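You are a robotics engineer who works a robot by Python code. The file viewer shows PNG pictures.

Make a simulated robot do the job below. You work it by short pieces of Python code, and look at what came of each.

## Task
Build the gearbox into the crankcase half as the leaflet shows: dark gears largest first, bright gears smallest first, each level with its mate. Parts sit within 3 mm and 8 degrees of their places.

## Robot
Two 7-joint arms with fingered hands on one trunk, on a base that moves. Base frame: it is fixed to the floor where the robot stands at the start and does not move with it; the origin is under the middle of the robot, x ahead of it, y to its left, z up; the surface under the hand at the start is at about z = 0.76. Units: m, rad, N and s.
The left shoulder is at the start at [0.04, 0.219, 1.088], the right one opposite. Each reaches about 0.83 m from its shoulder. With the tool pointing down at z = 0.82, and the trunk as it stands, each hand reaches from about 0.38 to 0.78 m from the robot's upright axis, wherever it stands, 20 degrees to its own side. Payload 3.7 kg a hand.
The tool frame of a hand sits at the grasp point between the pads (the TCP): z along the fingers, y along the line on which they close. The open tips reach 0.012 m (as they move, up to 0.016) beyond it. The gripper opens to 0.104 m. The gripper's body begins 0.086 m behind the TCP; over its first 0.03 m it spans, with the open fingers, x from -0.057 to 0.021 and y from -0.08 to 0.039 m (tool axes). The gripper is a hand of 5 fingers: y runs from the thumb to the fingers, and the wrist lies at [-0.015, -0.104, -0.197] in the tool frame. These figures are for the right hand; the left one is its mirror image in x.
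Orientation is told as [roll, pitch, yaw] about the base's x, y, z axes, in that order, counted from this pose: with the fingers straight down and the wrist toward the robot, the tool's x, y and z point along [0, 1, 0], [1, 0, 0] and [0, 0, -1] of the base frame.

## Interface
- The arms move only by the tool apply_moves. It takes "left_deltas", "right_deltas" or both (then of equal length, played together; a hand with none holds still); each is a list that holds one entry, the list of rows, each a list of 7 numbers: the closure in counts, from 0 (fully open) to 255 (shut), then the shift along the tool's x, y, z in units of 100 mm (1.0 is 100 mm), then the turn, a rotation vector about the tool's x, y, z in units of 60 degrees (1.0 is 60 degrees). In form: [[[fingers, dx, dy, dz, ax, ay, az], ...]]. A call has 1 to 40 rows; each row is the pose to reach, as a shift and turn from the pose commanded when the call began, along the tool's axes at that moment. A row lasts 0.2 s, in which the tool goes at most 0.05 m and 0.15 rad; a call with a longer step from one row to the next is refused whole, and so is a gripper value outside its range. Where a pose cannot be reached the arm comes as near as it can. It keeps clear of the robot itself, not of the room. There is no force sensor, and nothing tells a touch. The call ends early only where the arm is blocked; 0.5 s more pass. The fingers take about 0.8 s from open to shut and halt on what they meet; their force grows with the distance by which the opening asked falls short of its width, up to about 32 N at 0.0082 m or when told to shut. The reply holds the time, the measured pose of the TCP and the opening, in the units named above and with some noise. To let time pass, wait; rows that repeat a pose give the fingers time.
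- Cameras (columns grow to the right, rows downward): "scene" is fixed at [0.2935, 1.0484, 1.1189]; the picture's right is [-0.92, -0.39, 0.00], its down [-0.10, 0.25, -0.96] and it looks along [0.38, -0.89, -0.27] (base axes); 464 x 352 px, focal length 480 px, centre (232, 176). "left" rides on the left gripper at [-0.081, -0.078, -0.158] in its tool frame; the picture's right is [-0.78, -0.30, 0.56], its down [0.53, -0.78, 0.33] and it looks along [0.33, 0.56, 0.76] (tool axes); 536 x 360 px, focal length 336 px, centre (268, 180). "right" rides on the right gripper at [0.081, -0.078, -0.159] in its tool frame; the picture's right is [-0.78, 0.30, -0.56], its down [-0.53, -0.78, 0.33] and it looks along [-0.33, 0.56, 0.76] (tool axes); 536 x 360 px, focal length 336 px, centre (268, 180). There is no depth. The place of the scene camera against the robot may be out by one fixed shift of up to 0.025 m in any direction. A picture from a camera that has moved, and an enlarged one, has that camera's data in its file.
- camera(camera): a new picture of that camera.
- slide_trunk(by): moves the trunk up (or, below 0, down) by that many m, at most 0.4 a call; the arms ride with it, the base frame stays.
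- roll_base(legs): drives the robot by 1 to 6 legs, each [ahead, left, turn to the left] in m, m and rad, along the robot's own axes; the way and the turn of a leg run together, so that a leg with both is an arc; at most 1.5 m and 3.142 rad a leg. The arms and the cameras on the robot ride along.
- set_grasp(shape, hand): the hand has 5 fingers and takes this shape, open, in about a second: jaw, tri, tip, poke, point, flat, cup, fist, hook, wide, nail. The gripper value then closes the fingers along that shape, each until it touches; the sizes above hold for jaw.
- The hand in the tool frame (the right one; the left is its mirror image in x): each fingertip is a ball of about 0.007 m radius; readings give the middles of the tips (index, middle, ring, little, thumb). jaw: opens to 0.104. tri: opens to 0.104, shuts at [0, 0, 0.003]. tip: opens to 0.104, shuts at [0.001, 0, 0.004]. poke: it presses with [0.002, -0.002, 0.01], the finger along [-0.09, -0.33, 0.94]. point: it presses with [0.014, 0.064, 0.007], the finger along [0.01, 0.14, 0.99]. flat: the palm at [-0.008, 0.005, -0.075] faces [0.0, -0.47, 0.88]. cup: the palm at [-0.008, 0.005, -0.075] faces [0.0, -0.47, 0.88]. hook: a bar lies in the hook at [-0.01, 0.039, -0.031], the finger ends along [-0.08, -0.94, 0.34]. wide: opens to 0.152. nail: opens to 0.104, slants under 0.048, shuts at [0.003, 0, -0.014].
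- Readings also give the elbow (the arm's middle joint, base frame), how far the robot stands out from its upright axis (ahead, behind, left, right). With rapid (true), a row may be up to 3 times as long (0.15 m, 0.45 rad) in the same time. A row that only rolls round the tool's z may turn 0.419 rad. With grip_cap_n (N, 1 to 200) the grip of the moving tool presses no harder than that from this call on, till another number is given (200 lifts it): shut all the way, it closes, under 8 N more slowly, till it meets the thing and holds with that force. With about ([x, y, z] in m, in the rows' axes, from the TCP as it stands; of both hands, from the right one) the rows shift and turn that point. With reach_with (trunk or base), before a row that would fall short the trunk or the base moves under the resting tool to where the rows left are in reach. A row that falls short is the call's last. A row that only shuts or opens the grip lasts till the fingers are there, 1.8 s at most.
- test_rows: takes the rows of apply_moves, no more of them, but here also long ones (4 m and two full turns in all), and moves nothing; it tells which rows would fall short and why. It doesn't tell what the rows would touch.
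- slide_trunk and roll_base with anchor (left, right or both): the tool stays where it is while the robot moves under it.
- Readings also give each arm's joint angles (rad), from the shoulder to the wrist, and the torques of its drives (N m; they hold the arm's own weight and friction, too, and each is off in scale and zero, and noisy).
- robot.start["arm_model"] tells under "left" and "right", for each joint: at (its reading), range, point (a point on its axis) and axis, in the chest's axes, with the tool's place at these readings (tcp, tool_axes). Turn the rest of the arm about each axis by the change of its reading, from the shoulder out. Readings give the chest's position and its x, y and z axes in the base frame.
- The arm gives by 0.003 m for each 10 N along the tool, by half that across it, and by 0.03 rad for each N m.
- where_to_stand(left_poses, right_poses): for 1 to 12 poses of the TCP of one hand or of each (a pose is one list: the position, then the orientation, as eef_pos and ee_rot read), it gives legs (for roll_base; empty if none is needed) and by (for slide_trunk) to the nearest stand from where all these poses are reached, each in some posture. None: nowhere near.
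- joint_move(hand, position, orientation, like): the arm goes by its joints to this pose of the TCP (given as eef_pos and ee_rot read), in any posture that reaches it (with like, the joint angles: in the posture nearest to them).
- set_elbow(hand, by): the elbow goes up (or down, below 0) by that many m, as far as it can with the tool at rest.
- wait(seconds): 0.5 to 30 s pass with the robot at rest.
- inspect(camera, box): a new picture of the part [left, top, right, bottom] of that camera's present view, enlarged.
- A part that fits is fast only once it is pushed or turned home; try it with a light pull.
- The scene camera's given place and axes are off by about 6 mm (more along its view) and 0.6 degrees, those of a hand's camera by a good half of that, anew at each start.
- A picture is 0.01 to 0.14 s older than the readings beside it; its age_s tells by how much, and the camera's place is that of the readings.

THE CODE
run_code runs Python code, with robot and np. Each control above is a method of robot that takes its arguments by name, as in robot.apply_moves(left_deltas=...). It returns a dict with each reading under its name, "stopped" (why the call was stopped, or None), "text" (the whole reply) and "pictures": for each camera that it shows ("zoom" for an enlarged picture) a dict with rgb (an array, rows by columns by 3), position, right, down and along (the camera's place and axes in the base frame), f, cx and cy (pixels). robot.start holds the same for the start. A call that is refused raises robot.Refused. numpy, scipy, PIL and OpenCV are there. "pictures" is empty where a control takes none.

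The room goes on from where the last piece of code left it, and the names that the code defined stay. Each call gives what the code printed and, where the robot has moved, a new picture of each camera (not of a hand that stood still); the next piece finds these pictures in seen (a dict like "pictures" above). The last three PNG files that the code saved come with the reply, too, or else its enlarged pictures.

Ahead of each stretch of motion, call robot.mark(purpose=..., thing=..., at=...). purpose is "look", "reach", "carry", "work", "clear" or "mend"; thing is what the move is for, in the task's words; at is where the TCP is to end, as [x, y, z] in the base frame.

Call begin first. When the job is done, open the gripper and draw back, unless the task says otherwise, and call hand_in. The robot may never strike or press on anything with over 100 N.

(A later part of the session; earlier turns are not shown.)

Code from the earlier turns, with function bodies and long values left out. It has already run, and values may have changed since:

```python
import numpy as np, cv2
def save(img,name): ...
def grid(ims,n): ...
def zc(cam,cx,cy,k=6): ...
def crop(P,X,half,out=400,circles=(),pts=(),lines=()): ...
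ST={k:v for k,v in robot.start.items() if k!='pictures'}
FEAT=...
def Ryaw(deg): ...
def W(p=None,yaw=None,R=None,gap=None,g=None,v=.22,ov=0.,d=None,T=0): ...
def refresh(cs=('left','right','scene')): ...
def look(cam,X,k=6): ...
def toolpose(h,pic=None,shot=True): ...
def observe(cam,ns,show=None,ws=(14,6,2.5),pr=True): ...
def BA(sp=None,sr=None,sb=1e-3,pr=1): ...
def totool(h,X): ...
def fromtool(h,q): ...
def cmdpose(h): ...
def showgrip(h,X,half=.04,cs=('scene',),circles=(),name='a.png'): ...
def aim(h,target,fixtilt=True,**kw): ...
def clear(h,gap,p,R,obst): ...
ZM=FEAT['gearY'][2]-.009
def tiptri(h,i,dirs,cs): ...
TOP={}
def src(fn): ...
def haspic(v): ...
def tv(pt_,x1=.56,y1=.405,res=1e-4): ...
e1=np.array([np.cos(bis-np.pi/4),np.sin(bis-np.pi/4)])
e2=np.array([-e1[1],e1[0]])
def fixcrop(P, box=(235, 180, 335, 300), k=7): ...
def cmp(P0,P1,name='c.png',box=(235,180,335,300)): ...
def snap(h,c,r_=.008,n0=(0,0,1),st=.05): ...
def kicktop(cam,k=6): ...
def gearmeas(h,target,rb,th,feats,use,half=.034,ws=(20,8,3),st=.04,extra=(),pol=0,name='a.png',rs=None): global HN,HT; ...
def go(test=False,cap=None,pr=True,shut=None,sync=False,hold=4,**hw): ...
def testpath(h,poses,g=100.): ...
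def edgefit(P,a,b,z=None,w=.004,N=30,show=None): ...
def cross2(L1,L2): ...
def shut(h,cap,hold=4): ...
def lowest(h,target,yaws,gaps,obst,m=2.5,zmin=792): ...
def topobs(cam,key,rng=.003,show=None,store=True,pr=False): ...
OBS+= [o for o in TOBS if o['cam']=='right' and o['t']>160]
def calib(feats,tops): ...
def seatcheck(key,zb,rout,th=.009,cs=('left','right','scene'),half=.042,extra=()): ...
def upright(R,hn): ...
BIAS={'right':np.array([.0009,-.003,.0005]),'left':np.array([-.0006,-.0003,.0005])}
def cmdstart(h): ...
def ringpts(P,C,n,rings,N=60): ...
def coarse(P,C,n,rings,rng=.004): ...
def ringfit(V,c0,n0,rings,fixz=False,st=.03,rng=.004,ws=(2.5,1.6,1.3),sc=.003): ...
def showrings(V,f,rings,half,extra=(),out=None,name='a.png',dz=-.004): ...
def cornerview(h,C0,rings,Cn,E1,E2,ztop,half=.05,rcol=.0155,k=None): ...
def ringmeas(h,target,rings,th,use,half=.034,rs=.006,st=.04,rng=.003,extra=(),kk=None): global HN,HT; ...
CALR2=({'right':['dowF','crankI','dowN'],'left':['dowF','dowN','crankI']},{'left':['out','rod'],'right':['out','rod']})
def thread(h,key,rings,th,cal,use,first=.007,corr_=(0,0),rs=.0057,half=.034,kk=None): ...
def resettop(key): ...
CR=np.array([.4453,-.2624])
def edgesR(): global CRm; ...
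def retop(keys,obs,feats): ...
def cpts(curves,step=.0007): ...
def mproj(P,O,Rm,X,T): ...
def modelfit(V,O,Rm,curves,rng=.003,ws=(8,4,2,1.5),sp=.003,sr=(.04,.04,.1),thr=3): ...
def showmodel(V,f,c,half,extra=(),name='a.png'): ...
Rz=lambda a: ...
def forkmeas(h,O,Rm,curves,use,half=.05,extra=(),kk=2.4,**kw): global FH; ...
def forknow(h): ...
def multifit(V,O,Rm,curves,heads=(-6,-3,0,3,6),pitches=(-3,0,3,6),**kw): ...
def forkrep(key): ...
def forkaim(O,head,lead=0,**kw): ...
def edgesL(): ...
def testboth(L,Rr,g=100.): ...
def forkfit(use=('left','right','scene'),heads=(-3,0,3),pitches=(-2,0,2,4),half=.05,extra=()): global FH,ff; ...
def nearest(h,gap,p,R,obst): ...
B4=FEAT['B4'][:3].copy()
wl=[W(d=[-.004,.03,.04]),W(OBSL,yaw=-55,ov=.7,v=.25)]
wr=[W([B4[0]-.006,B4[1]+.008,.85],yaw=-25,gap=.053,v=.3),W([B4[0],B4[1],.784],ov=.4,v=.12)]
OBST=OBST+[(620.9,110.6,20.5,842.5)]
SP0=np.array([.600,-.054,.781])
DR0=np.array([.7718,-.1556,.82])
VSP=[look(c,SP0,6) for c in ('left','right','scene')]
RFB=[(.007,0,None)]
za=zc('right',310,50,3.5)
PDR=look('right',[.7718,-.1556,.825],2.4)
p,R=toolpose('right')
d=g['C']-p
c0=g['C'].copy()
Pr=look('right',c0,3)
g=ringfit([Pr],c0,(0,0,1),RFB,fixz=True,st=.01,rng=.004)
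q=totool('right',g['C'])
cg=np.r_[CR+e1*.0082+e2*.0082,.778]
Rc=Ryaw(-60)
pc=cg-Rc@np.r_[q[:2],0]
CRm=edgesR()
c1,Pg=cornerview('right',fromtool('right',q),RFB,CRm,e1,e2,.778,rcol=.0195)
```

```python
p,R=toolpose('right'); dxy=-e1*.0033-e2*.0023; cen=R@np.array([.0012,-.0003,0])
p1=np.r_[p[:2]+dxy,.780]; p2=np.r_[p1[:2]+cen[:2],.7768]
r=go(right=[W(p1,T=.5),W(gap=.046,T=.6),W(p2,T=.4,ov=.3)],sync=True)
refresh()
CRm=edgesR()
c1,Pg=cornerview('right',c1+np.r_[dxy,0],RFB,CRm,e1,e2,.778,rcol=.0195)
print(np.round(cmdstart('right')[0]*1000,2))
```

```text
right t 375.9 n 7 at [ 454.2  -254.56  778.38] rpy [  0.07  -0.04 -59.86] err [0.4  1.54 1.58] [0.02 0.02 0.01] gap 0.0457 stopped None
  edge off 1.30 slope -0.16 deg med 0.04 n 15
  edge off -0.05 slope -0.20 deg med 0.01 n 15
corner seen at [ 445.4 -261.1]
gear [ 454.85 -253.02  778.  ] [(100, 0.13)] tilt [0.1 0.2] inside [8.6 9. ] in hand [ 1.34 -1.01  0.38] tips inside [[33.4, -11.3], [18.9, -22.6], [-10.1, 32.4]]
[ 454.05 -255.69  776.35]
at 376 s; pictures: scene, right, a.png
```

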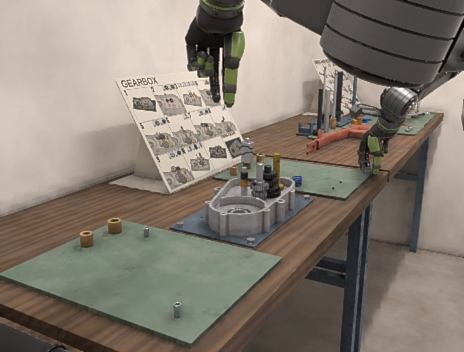

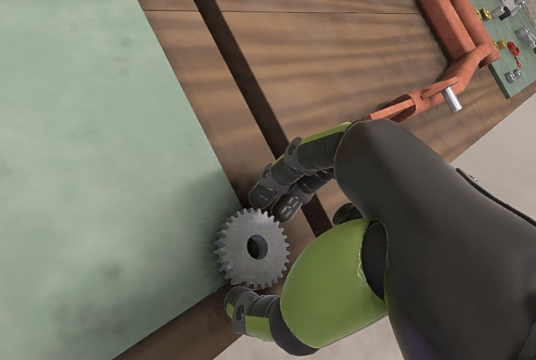

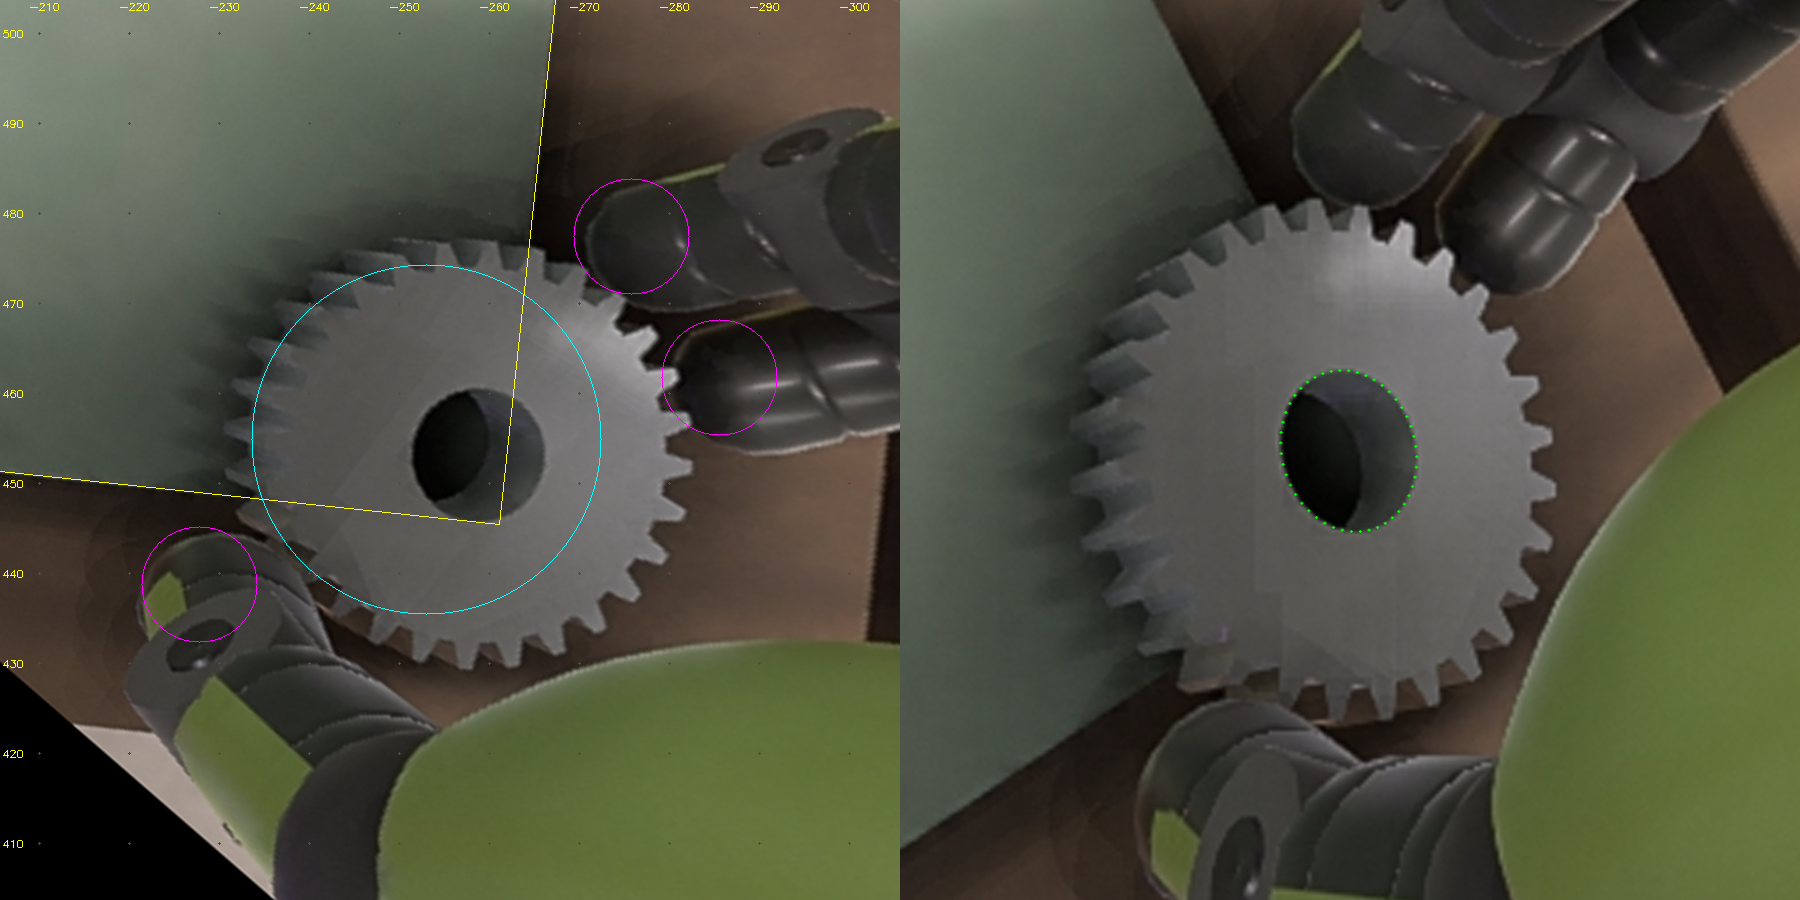

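```python
r=go(right=[W(d=[0,0,-.0009],T=.4)],shut='right',cap=9,hold=5)
refresh()
print((np.array(ST['right_fingertips'])[[0,1,4]]*1000).round(1).tolist())
g=ringfit([look('right',c1,3.5)],c1,(0,0,1),RFB,fixz=True,st=.05,rng=.004); print(np.round(g['C']*1000,2),np.round(g['tilt'],1),g['med'],'in hand',np.round(totool('right',g['C'])*1000,2))
V=showgrip('right',g['C'],.04,circles=[(g['C'],.007,g['n'])],name='b.png')
```

```text
right t 378.4 n 2 at [ 453.12 -254.95  777.82] rpy [  0.16  -0.16 -59.8 ] err [-1.08 -0.39  0.33] [-0.06 -0.14  0.06] gap 0.0318 stopped None
[[9.2, 24.5, 3.4], [-9.5, 22.5, 4.1], [0.4, -24.8, 3.2]]
[ 454.22 -253.8   778.  ] [0.4 0.3] [(100, 0.15)] in hand [ 1.53 -0.43 -0.18]
at 378 s; pictures: scene, right, b.png
```

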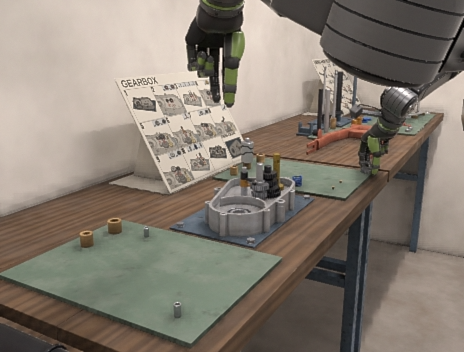

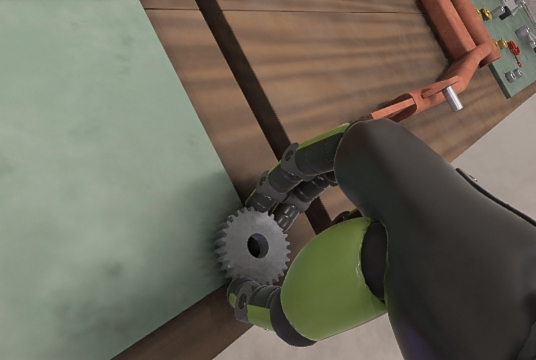

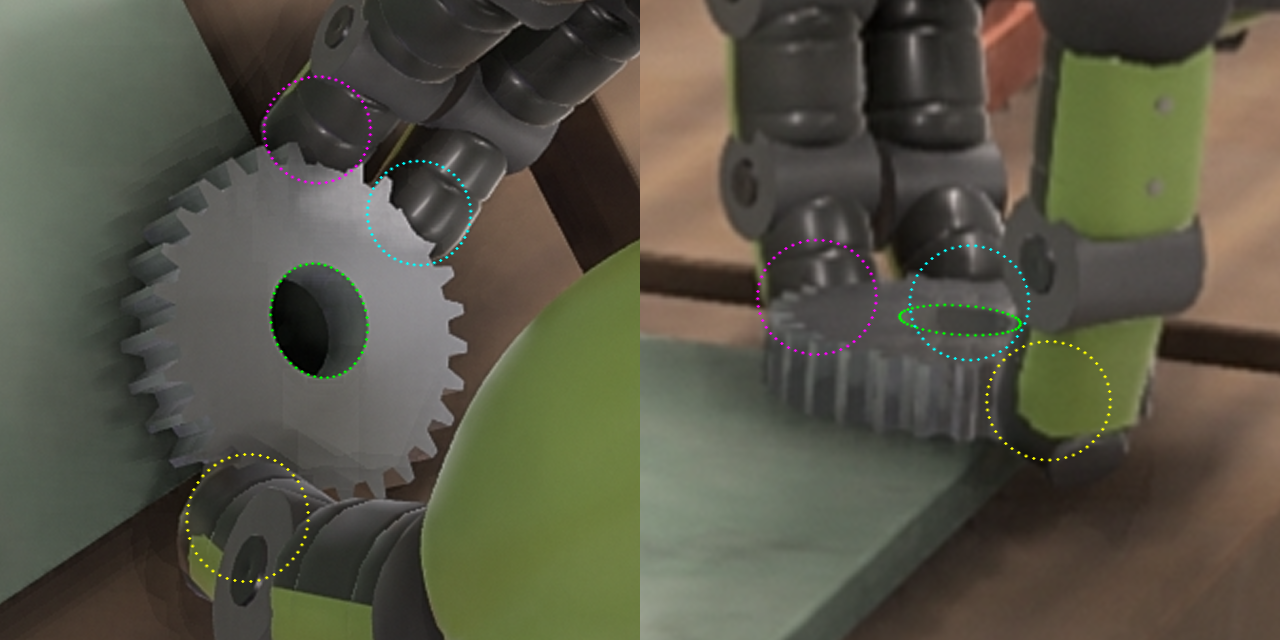

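```python
p,R=toolpose('right'); HT=totool('right',np.r_[g['C'][:2],ZM]); HN=R.T@np.array([0,0,1.]); print(np.round(HT*1000,2))
TI=FEAT['tIn'][:3].copy(); TOP['in']=TI.copy()
lowest('right',TI,range(5,51,5),(32,44),OBST,zmin=833)
Rt=upright(Ryaw(27),HN); pt=TI+[0,0,.009]-Rt@HT
wr=[W(d=[.002,.002,.018],T=.5),W([.575,-.13,.845],yaw=-30,ov=.4,v=.2),W([pt[0],pt[1],.917],R=Rt,ov=.6,v=.22),W(pt,ov=.3,v=.08)]
wr=[W(d=[.002,.002,.018],T=.5),W([.575,-.13,.885],yaw=-28,ov=.4,v=.2),W([pt[0],pt[1],.917],R=Rt,ov=.55,v=.22),W(pt,ov=.3,v=.08)]
pl=go(right=wr,sync=True,test=True)
for p_,R_,g_ in pl['right'][1]:
    b=(p_+R_@HT)*1000; cg_=min(np.hypot(max(np.hypot(b[0]-o[0],b[1]-o[1])-o[2]-22.3,0),max(b[2]-o[3],0)) for o in OBST)
    print(np.round(b),round(clear('right',32,p_*1000,R_,OBST),1),round(cg_,1))
```

```text
[ 1.51 -0.46  8.69]
right 5:842 10:837 15:836 20:836 25:835 30:839 35:844 40:847 45:848 50:848
22 rows every row is in reach
[ 456. -254.  772.] 290.0 319.7
[ 457. -253.  781.] 289.7 318.3
[ 462. -247.  790.] 283.4 310.5
[ 474. -235.  799.] 269.4 294.5
[ 490. -218.  811.] 249.8 272.5
[ 509. -198.  825.] 227.8 247.9
[ 529. -173.  841.] 201.1 219.4
[ 550. -141.  856.] 171.5 187.1
[ 568. -107.  870.] 143.2 148.8
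[583. -73. 881.] 116.9 112.5
[591. -42. 886.] 92.5 82.0
[596. -13. 890.] 62.6 53.8
[601.  18. 893.] 35.5 28.7
[607.  48. 896.] 22.9 23.7
[612.  76. 900.] 28.0 26.9
[616. 102. 903.] 36.1 30.5
[620. 123. 905.] 34.3 34.6
[623. 139. 907.] 35.7 36.4
[625. 149. 907.] 37.3 36.7
[625. 151. 898.] 28.5 27.6
[625. 151. 886.] 18.0 15.3
[625. 151. 880.] 13.5 9.1
at 378 s; pictures: scene
```

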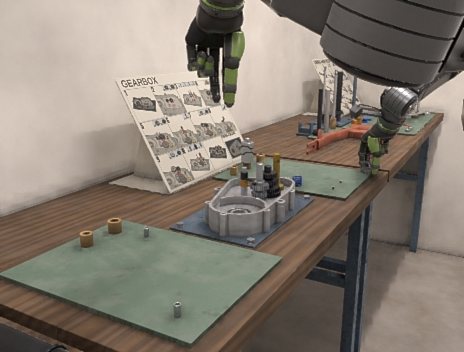

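```python
Rt=upright(Ryaw(22),HN); pt=TI+[0,0,.009]-Rt@HT
wr=[W(d=[.002,.002,.018],T=.5),W([.575,-.13,.885],yaw=-28,ov=.4,v=.2),W([pt[0],pt[1],.915],R=Rt,ov=.55,v=.22),W(pt,ov=.3,v=.08)]
robot.mark(purpose='carry',thing='largest bright gear',at=[float(x) for x in pt])
r=go(right=wr,sync=True)
refresh()
print((np.array(ST['right_fingertips'])[[0,1,4]]*1000).round(1).tolist())
calib(*CALR2)
f,V=ringmeas('right',TOP['in'],RFB,.009,('right','left','scene'),rs=.0057,half=.036)
```

```text
right t 383.5 n 20 at [626.22 152.32 887.84] rpy [ 0.26  0.09 21.94] err [ 0.18  2.83 -0.53] [-0.    0.26 -0.06] gap 0.0341 stopped None
[[9.2, 24.5, 3.4], [-9.4, 22.9, 2.7], [0.4, -24.8, 3.2]]
   used [('r', 'crankI'), ('l', 'dowF'), ('l', 'dowN'), ('l', 'crankI'), ('r', 'tOut'), ('r', 'tRod')]
underside-target [0.18 4.35 8.67] tilt [0.4 1.2] [(29, 0.5), (18, 0.6), (100, 0.12)] in hand [ 1.45 -0.11  6.41] was [ 1.51 -0.46  8.69]
at 384 s; pictures: scene, right, a.png
```

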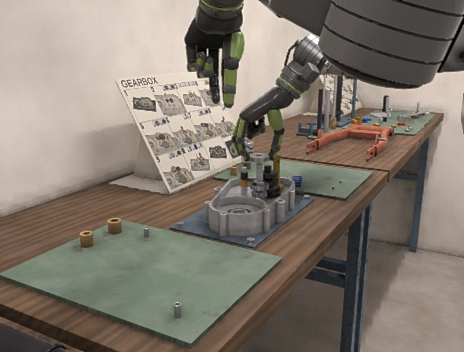

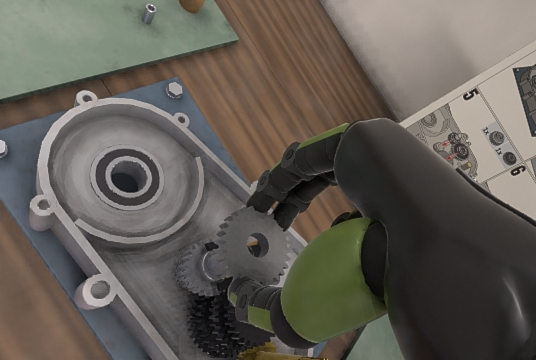

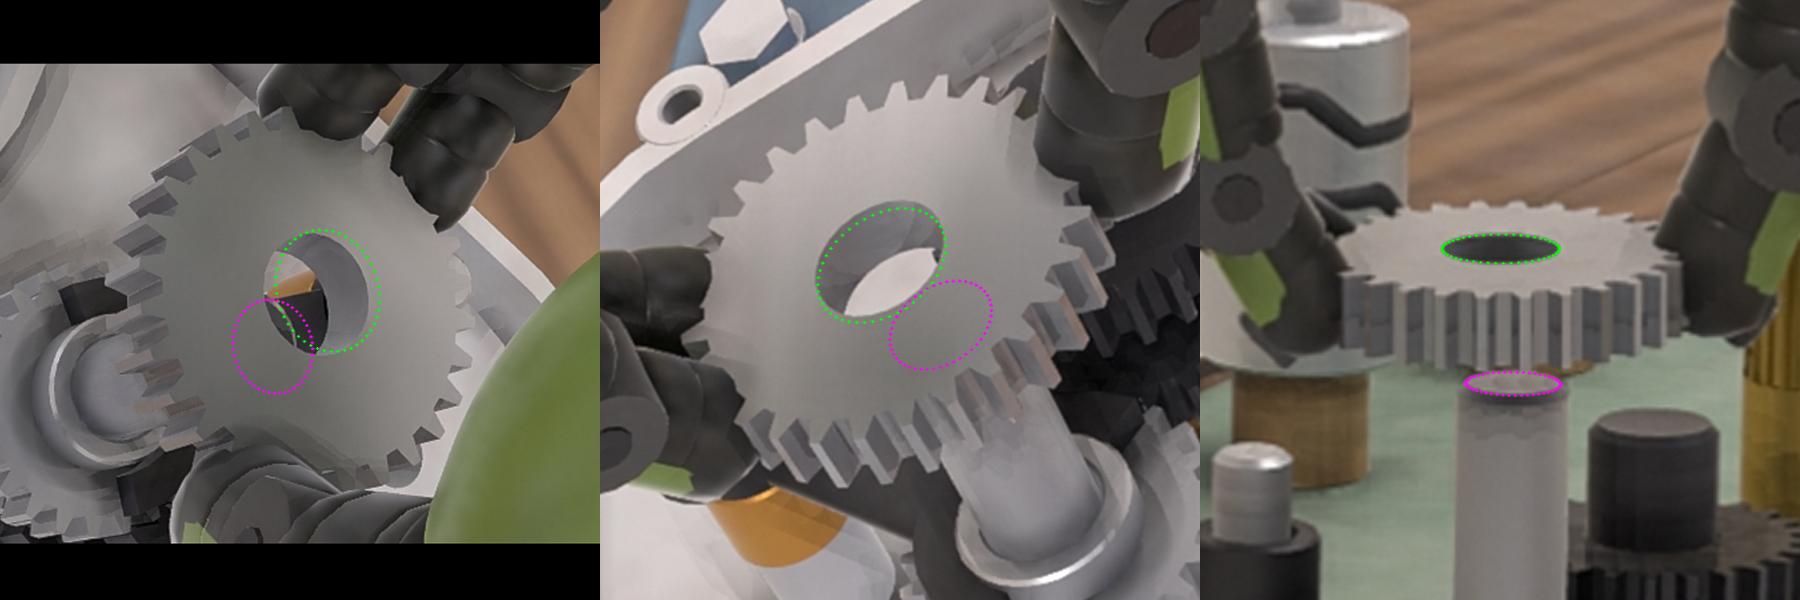

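```python
OBS[:]=[o for o in OBS if not(o['t']==ST['time_s'] and o['cam']=='right' and o['n'] in('tOut','tRod'))]
BA(pr=0)
observe('right',['dowN','dowel1'],ws=(20,8,3)); BA(pr=0)
print([(o['cam'][0],o['n']) for o in OBS if o['t']==ST['time_s']],{k:np.round(FEAT[k]*1000,2).tolist() for k in ('tOut','tRod','tIn')})
f,V=ringmeas('right',TOP['in'],RFB,.009,('right','left','scene'),rs=.0057,half=.036)
```

```text
right dowN ok [-0.02  0.25] dr 0.25 med 0.47 [78]
right dowel1 ok [0.84 0.46] dr 0.06 med 0.09 [119]
[('r', 'crankI'), ('l', 'dowF'), ('l', 'dowN'), ('l', 'crankI'), ('r', 'dowN'), ('r', 'dowel1')] {'tOut': [620.83, 110.81, 856.74, 7.16], 'tRod': [666.92, 130.24, 852.92, 3.92], 'tIn': [625.05, 150.74, 870.7, 5.69]}
underside-target [0.89 2.81 8.2 ] tilt [-0.02  1.02] [(87, 0.31), (90, 0.38), (100, 0.15)] in hand [ 1.69 -0.11  8.53] was [ 1.45 -0.11  6.41]
at 384 s; pictures: a.png
```

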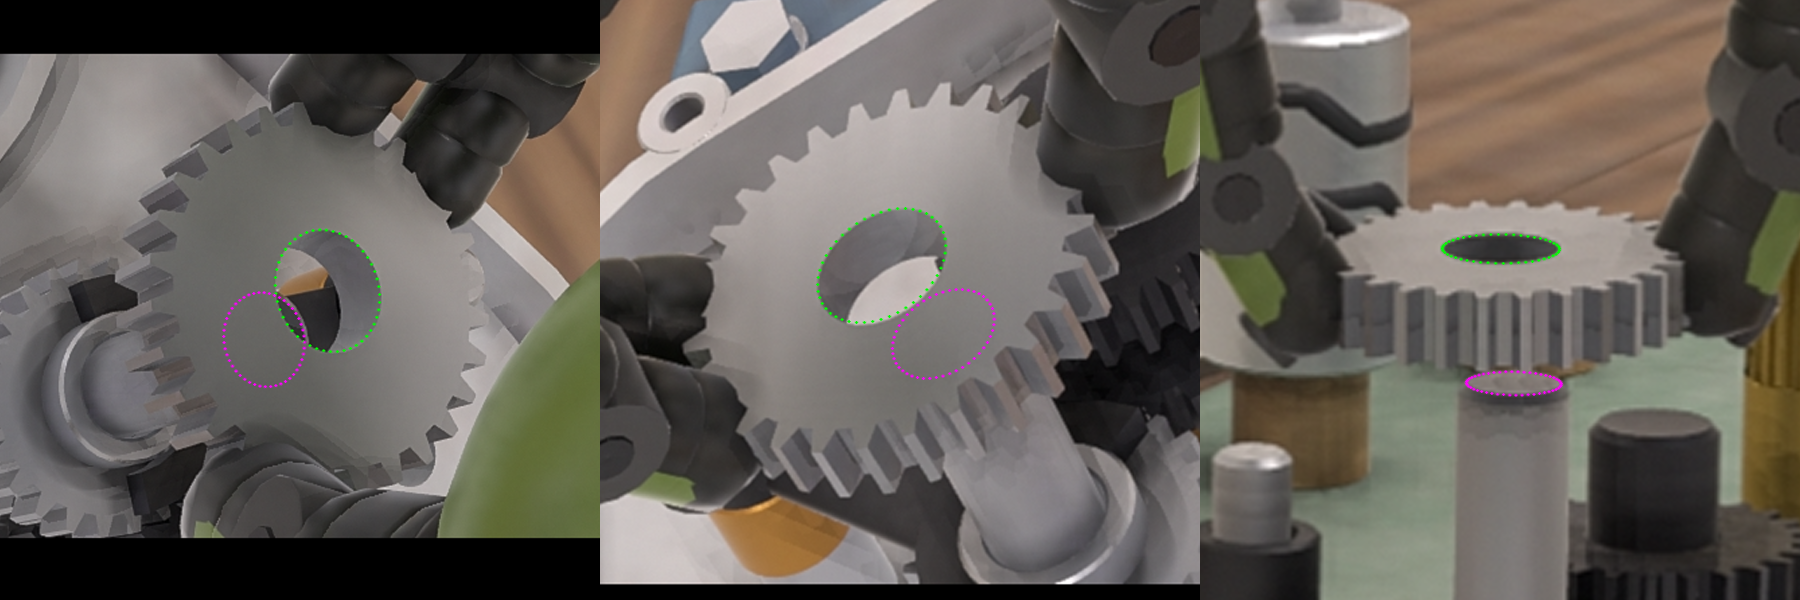

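```python
print(np.round((cmdpose('right')+BIAS['right'])*1000,2))
CALB=({'right':['crankI','dowN','dowel1'],'left':['dowF','dowN','crankI']},{})
w=aim('right',TOP['in']+[0,.0004,.0028],T=.6)
r=go(right=[w])
refresh(); calib(*CALB)
f,V=ringmeas('right',TOP['in'],RFB,.009,('right','left','scene'),rs=.0057,half=.036)
```

```text
[ 1.27 -3.97  0.07]
right t 384.6 n 3 at [625.82 147.08 884.37] rpy [ 0.98 -0.29 21.9 ] err [-0.01 -2.36  2.39] [-0.21 -0.1  -0.05] gap 0.0323 stopped None
   used [('r', 'crankI'), ('r', 'dowN'), ('r', 'dowel1'), ('l', 'dowN'), ('l', 'crankI')]
underside-target [ 1.21 -2.41  3.98] tilt [-1.08  1.5 ] [(99, 0.31), (28, 0.82), (100, 0.13)] in hand [ 0.72 -0.18  9.46] was [ 1.69 -0.11  8.53]
at 385 s; pictures: scene, right, a.png
```

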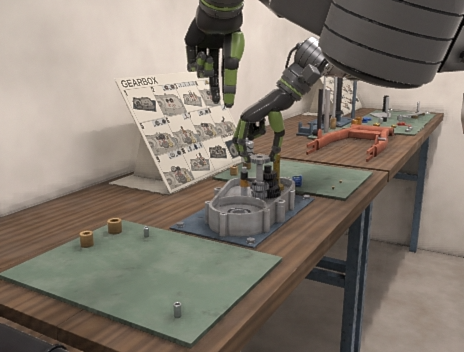

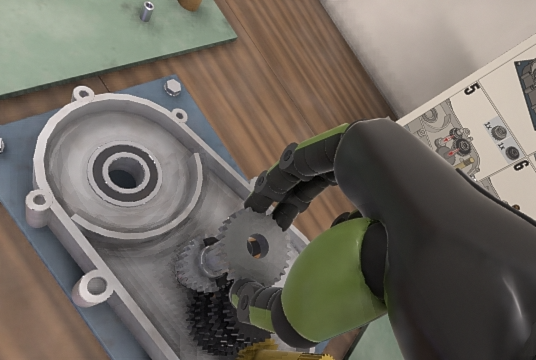

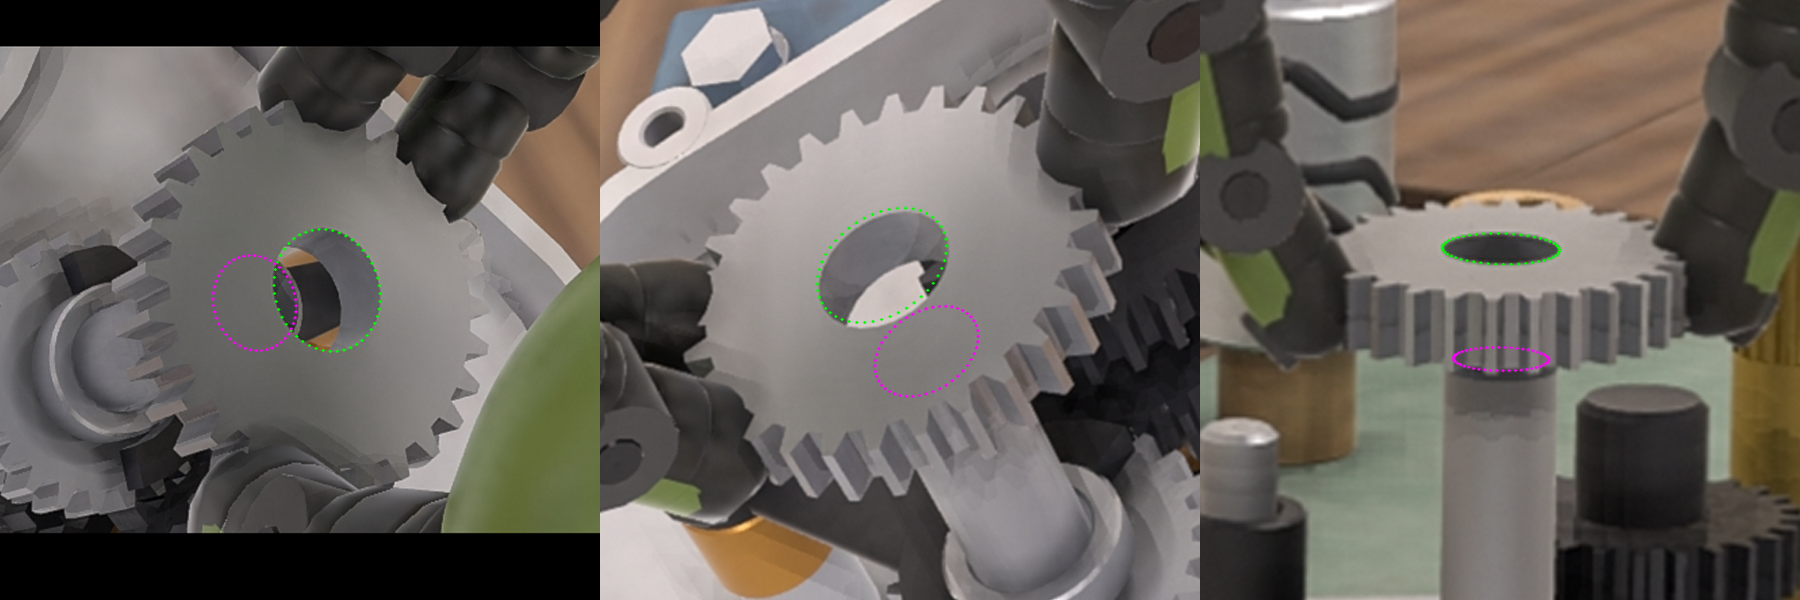

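```python
lag=cmdpose('right')+BIAS['right']; print(np.round(lag*1000,2))
b=f['C']-f['n']*.009-TOP['in']
d=np.array([0,0,.0022])-b-.4*lag; print(np.round(d*1000,2))
r=go(right=[W(d=d,T=.5)])
refresh(); calib(*CALB)
f,V=ringmeas('right',TOP['in'],RFB,.009,('right','left','scene'),rs=.0057,half=.036)
print(np.round((cmdpose('right')+BIAS['right'])*1000,2))
```

```text
[ 0.85 -1.81 -2.01]
[-1.55  3.13 -0.98]
right t 385.5 n 3 at [625.47 150.18 882.18] rpy [ 0.98 -0.37 21.96] err [ 0.3  -0.53 -0.95] [ 0.03 -0.07  0.05] gap 0.0321 stopped None
   used [('r', 'crankI'), ('r', 'dowel1'), ('l', 'dowN'), ('l', 'crankI')]
underside-target [0.   1.21 2.04] tilt [-0.   -0.78] [(94, 0.2), (52, 0.83), (100, 0.16)] in hand [ 2.04 -0.04  8.83] was [ 0.72 -0.18  9.46]
[-0.05 -1.18 -0.58]
at 386 s; pictures: scene, a.png
```

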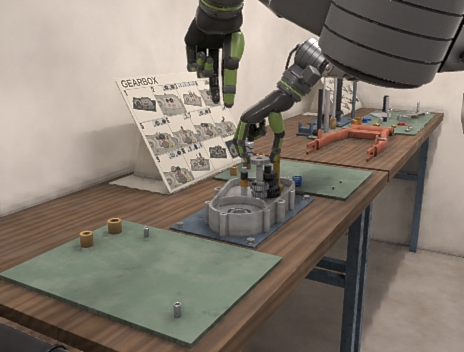

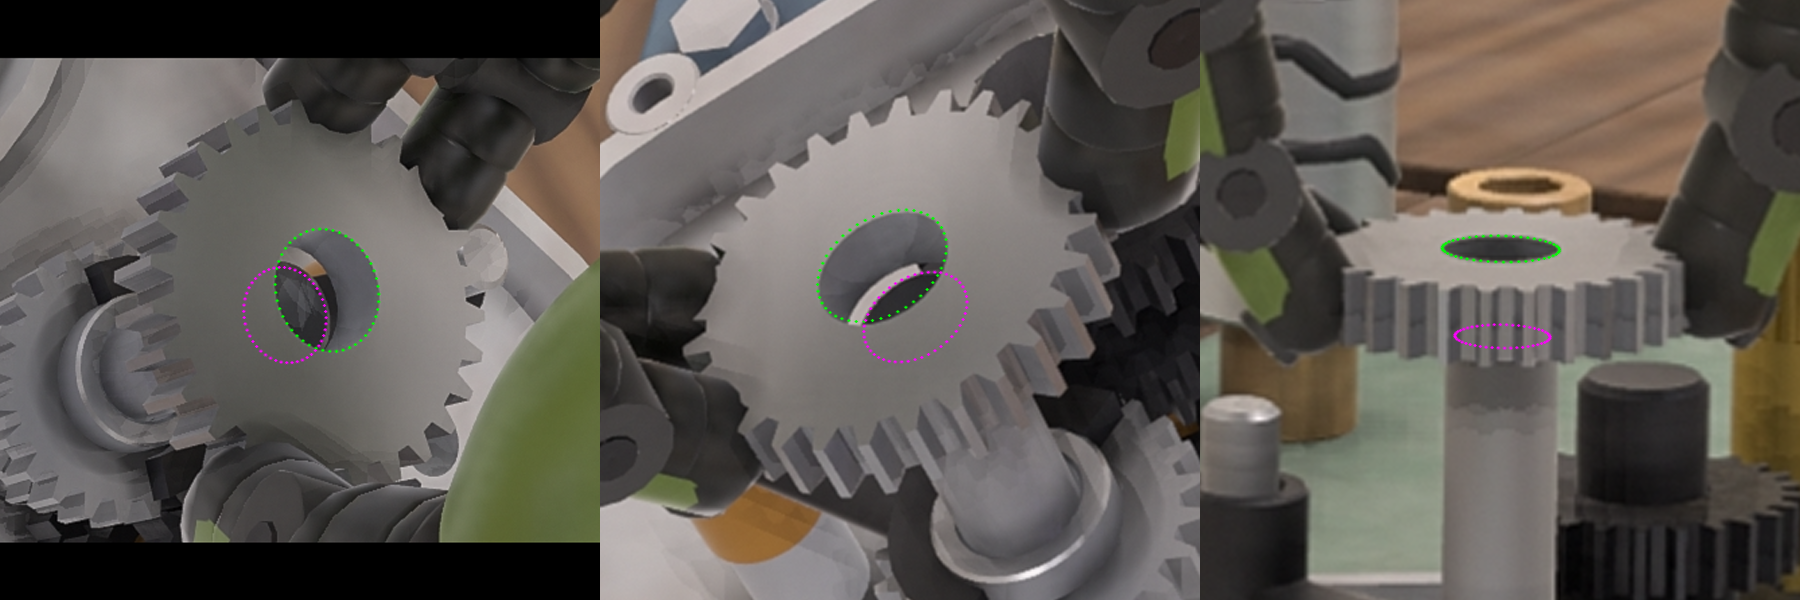

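```python
f,b,ok=thread('right','in',RFB,.009,CALB,('right','left','scene'),first=.0075,corr_=(0,-.0005),rs=.0057,half=.036)
print(ok)
```

```text
right t 386.4 n 3 at [625.86 150.4  878.73] rpy [ 0.92 -0.41 21.97] err [-0.01  0.98  4.71] [-0.03 -0.07  0.02] gap 0.0328 stopped None
   used [('r', 'crankI'), ('r', 'dowN'), ('l', 'dowN'), ('l', 'crankI')]
underside-target [-0.28  1.75 -0.77] tilt [-2.63  6.28] [(29, 0.53), (99, 0.15), (100, 0.12)] in hand [2.13 0.19 8.74] was [ 2.04 -0.04  8.83]
force [ 1.3  0.2 -5.1]
False
at 386 s; pictures: scene, right, a.png
```

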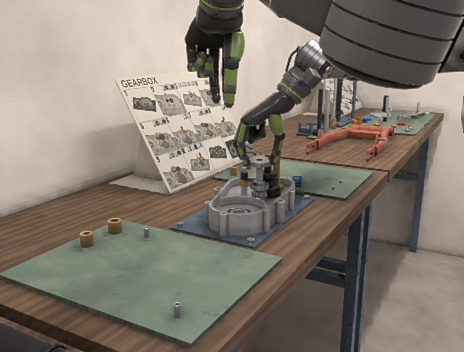

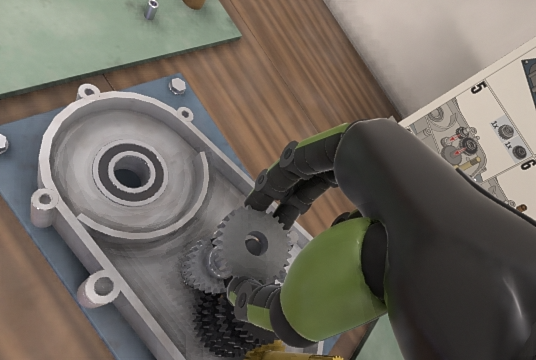

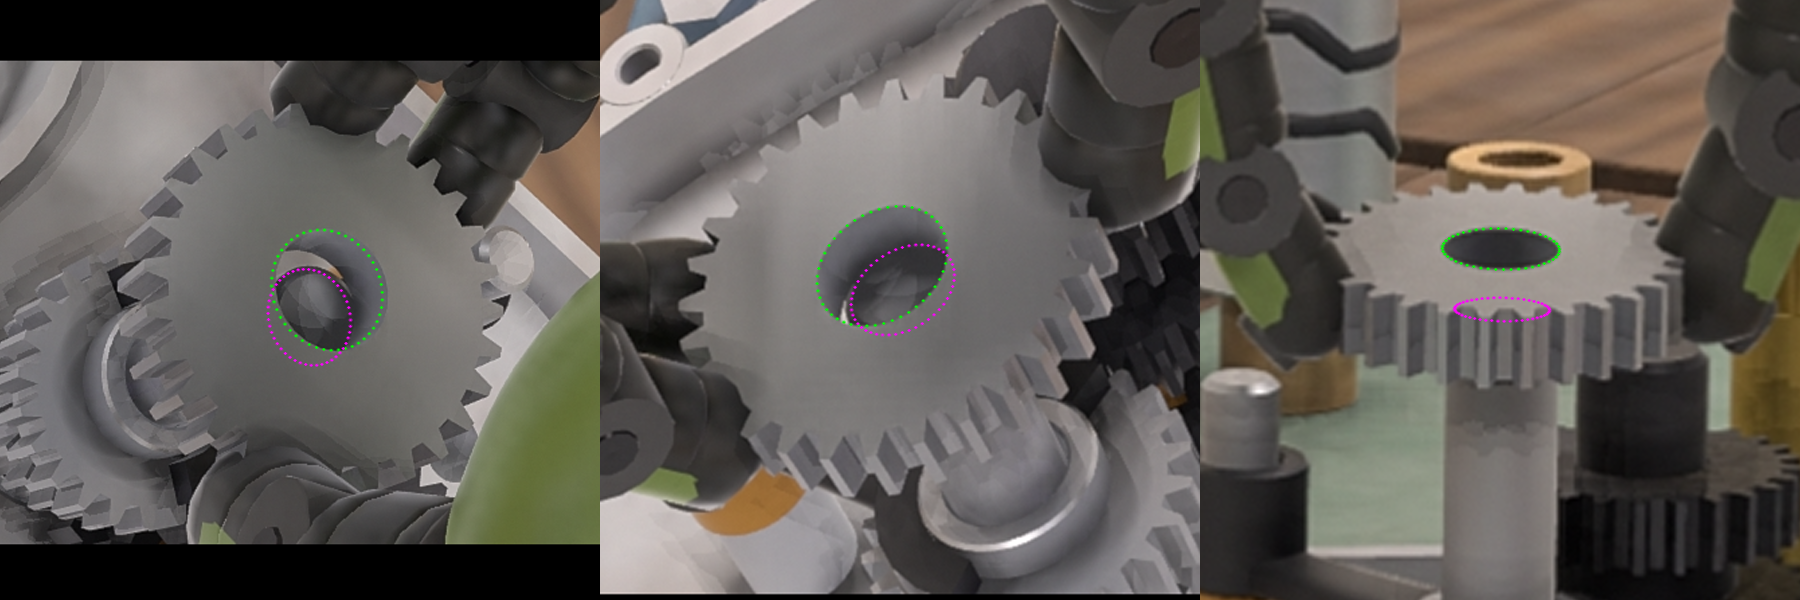

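```python
lag=cmdpose('right')+BIAS['right']; print(np.round(lag*1000,2))
w=aim('right',TOP['in']+[0,0,.0025],T=.8)
w['p']=w['p']+[lag[0]*.7,lag[1]*.8,0]
robot.mark(purpose='mend',thing='largest bright gear',at=[float(x) for x in w['p']])
r=go(right=[W(d=[0,0,.004],T=.4),dict(w,ov=.5)],sync=True)
refresh(); calib(*CALB)
f,V=ringmeas('right',TOP['in'],RFB,.009,('right','left','scene'),rs=.0057,half=.036)
print(np.round((cmdpose('right')+BIAS['right'])*1000,2))
```

```text
[ 0.45 -2.17 -5.29]
right t 387.8 n 5 at [625.77 146.69 883.41] rpy [ 7.94 -0.11 21.75] err [-0.61  0.81  1.86] [ 0.14  0.28 -0.18] gap 0.0326 stopped None
   used [('r', 'crankI'), ('r', 'dowel1'), ('l', 'dowF'), ('l', 'dowN'), ('l', 'crankI')]
underside-target [-0.62 -1.73  3.61] tilt [ 1.2  -3.96] [(74, 0.45), (62, 0.71), (100, 0.16)] in hand [ 1.4  -0.22  9.14] was [2.13 0.19 8.74]
[ 0.55 -0.75 -1.32]
at 388 s; pictures: scene, right, a.png
```

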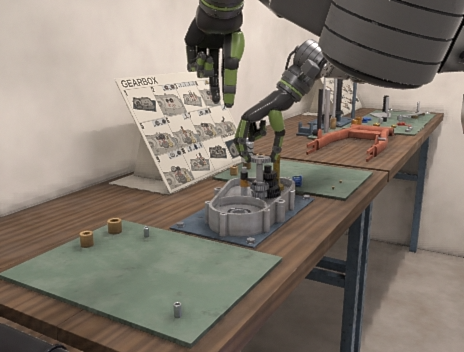

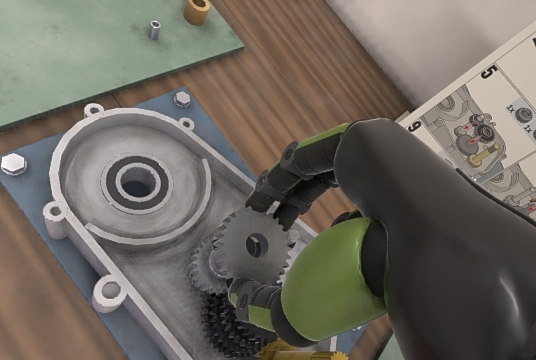

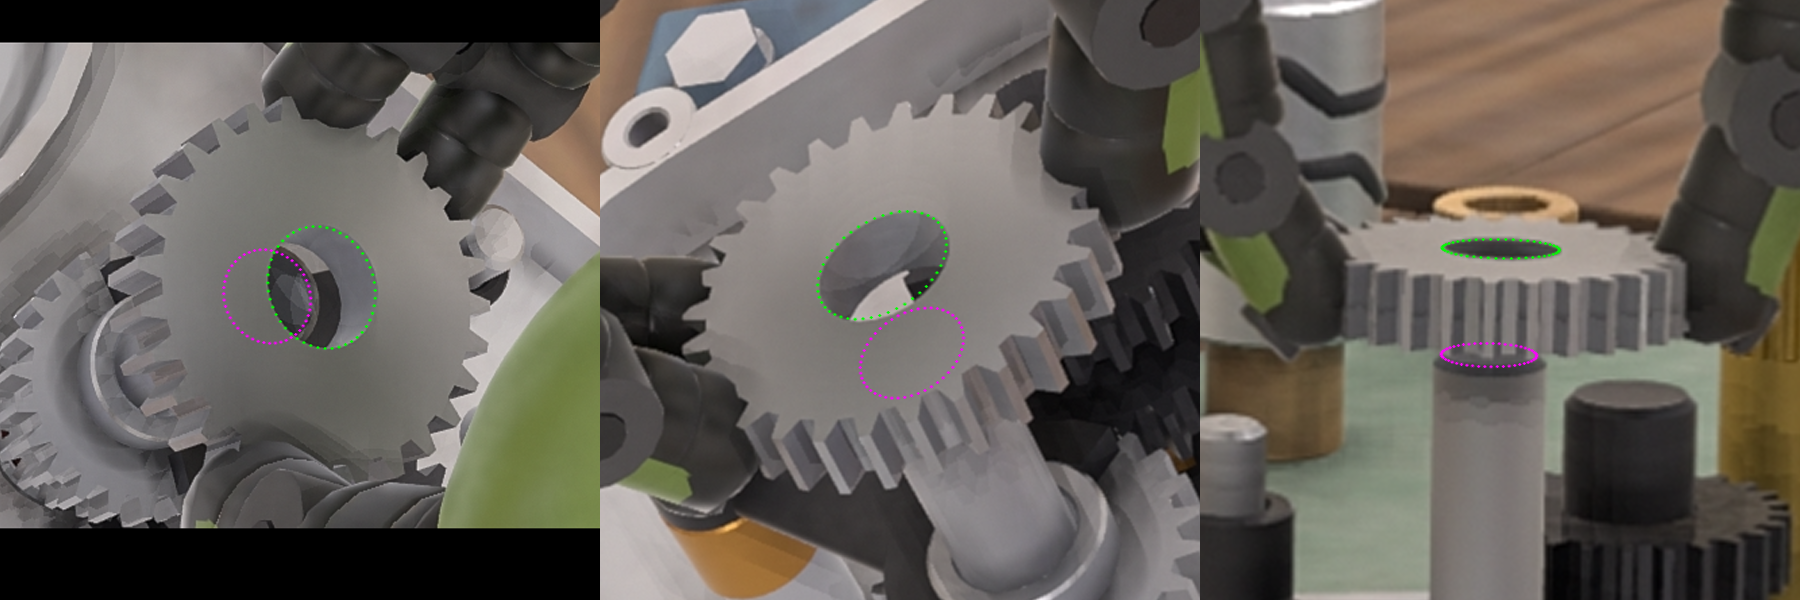

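```python
b=f['C']-f['n']*.009-TOP['in']
w=aim('right',TOP['in']+np.r_[b[:2]*.25,.0026],T=.6)
r=go(right=[w])
refresh(); calib(*CALB)
f,V=ringmeas('right',TOP['in'],RFB,.009,('right','left','scene'),rs=.0057,half=.036)
print(np.round((cmdpose('right')+BIAS['right'])*1000,2))
```

```text
right t 388.8 n 3 at [628.   150.23 881.64] rpy [ 3.89 -0.03 21.78] err [ 2.11  1.68 -0.67] [ 0.16 -0.23  0.03] gap 0.0323 stopped None
   used [('r', 'crankI'), ('r', 'dowel1'), ('l', 'dowN'), ('l', 'crankI')]
underside-target [0.25 1.01 2.94] tilt [-1.05  0.41] [(26, 0.48), (100, 0.12), (100, 0.11)] in hand [ 1.98 -0.98  7.91] was [ 1.4  -0.22  9.14]
[-0.22 -2.06 -0.4 ]
at 389 s; pictures: scene, right, a.png
```

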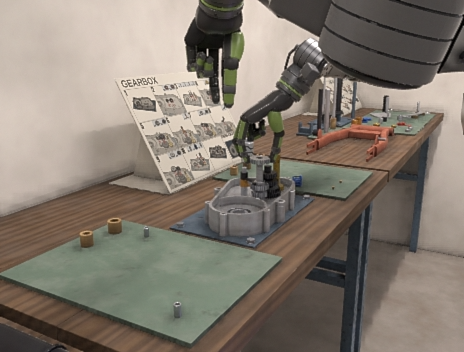

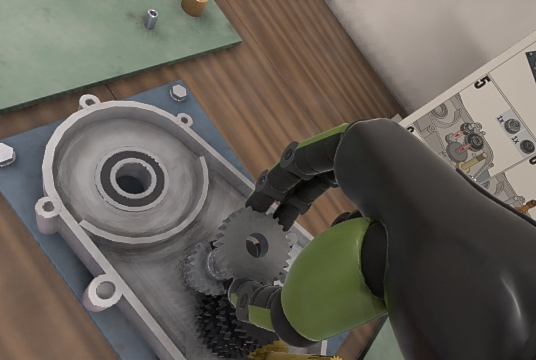

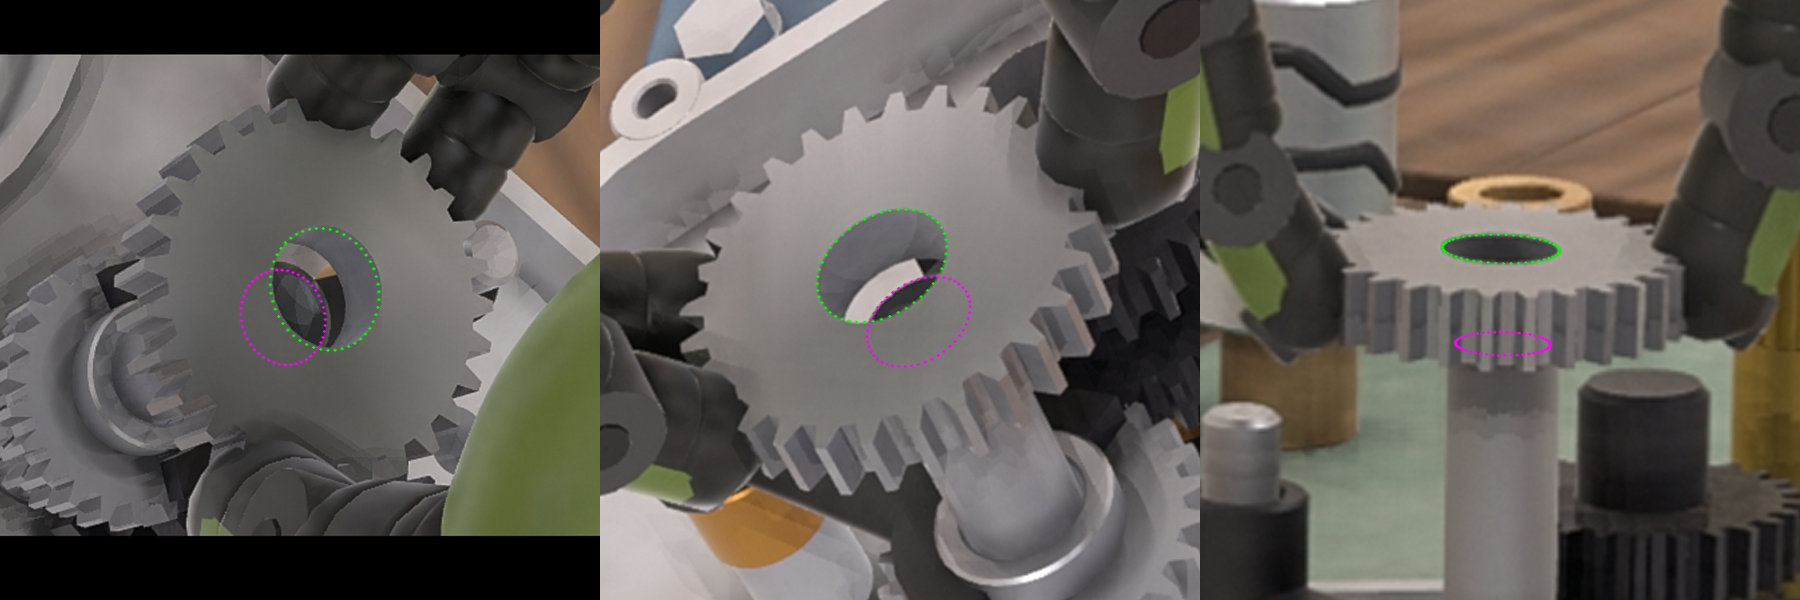

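```python
r=go(right=[W(d=[-.0002,-.0010,-.0028],T=.6)])
refresh(); calib(*CALB)
f,V=ringmeas('right',TOP['in'],RFB,.009,('right','left','scene'),rs=.0057,half=.036)
print(np.round((cmdpose('right')+BIAS['right'])*1000,2))
```

```text
right t 389.7 n 3 at [625.43 147.   877.08] rpy [ 3.89  0.01 21.84] err [-1.52 -1.79 -1.49] [-0.01  0.03  0.07] gap 0.0329 stopped None
   used [('r', 'crankI'), ('l', 'dowN'), ('l', 'crankI')]
underside-target [-0.7  -0.14 -0.77] tilt [-0.64  0.25] [(19, 0.87), (100, 0.12), (100, 0.13)] in hand [ 2.24 -0.73  7.89] was [ 1.98 -0.98  7.91]
[ 0.05 -1.58  0.55]
at 390 s; pictures: scene, right, a.png
```

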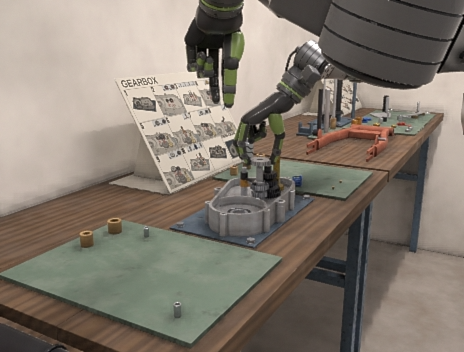

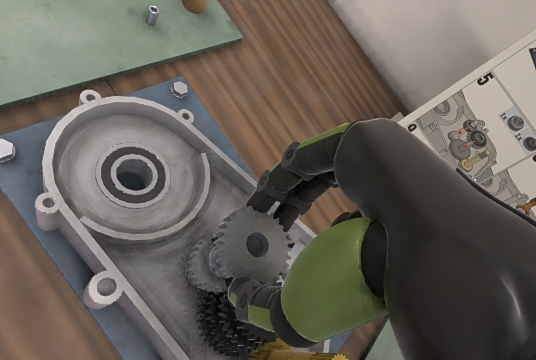

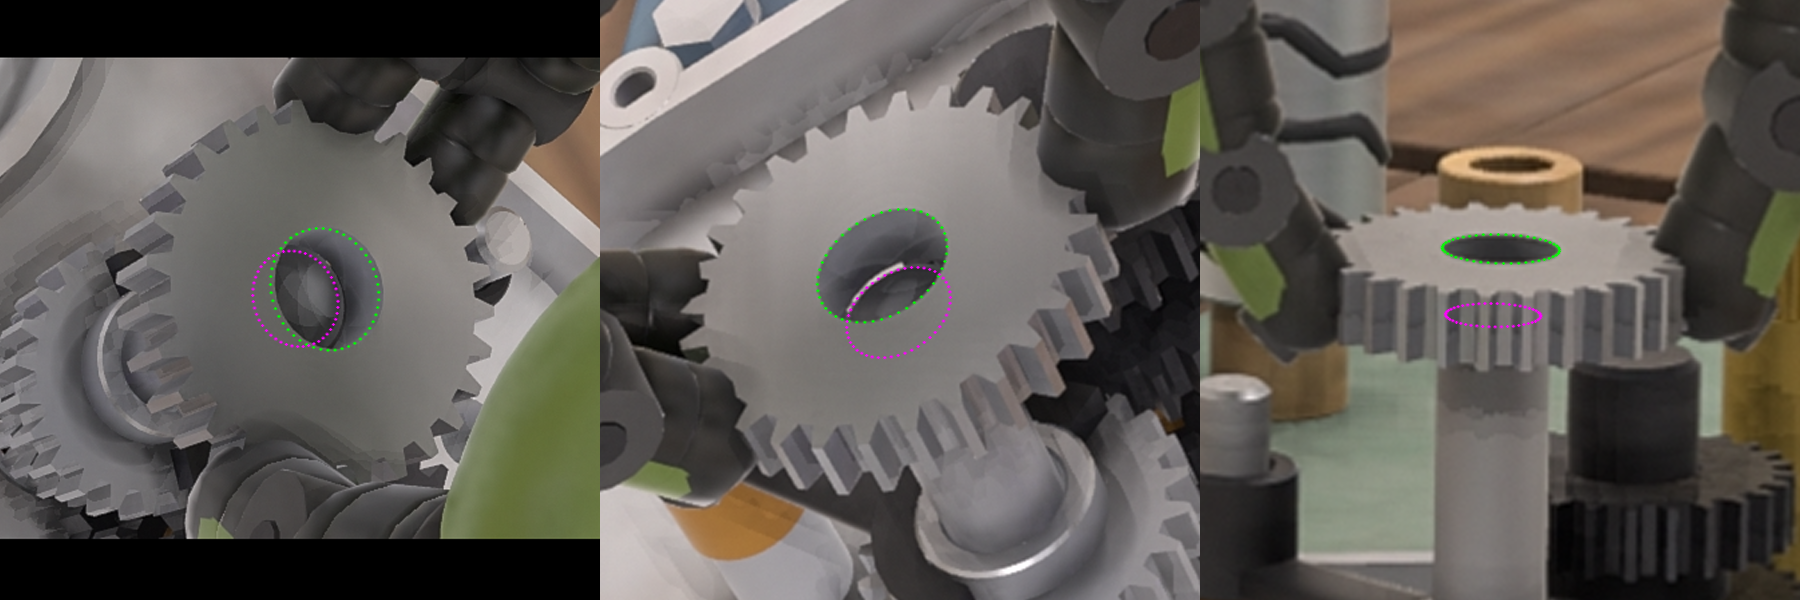

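```python
p,R=toolpose('right'); robot.mark(purpose='carry',thing='largest bright gear',at=[float(p[0]),float(p[1]),.845])
f,b,ok=thread('right','in',RFB,.009,CALB,('left','scene'),first=.007,corr_=(.0004,0),rs=.0057,half=.036)
p,R=toolpose('right'); zb=(f['C']-f['n']*.009)[2]
for z in (834.5,836,838,840):
    print(z,[nearest('right',g_,p*1000+[0,0,z-zb*1000],R,OBST) for g_ in (33,43)])
```

```text
right t 390.8 n 3 at [627.8  148.12 871.95] rpy [ 3.77 -0.   21.67] err [ 1.33 -0.18  1.32] [-0.11 -0.05 -0.17] gap 0.0329 stopped None
   used [('r', 'crankI'), ('r', 'dowN'), ('l', 'dowN'), ('l', 'crankI')]
underside-target [-0.39 -0.18 -6.58] tilt [-0.6   0.19] [(100, 0.11), (84, 0.14)] in hand [ 2.05 -0.66  7.95] was [ 2.24 -0.73  7.89]
force [ 0.6  0.9 -1.4]
834.5 [(0.6, [-8.0, 24.0, 4.0], (650, 138.5, 7, 831.5)), (2.6, [-8.0, 29.0, 4.0], (650, 138.5, 7, 831.5))]
836 [(1.9, [-8.0, 24.0, 4.0], (650, 138.5, 7, 831.5)), (3.7, [-8.0, 29.0, 4.0], (650, 138.5, 7, 831.5))]
838 [(3.7, [-8.0, 24.0, 4.0], (650, 138.5, 7, 831.5)), (5.2, [-8.0, 29.0, 4.0], (650, 138.5, 7, 831.5))]
840 [(5.2, [-0.0, -24.0, 3.0], (620.9, 110.6, 20.5, 842.5)), (6.3, [-0.0, -29.0, 3.0], (620.9, 110.6, 20.5, 842.5))]
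at 391 s; pictures: scene, right, a.png
```

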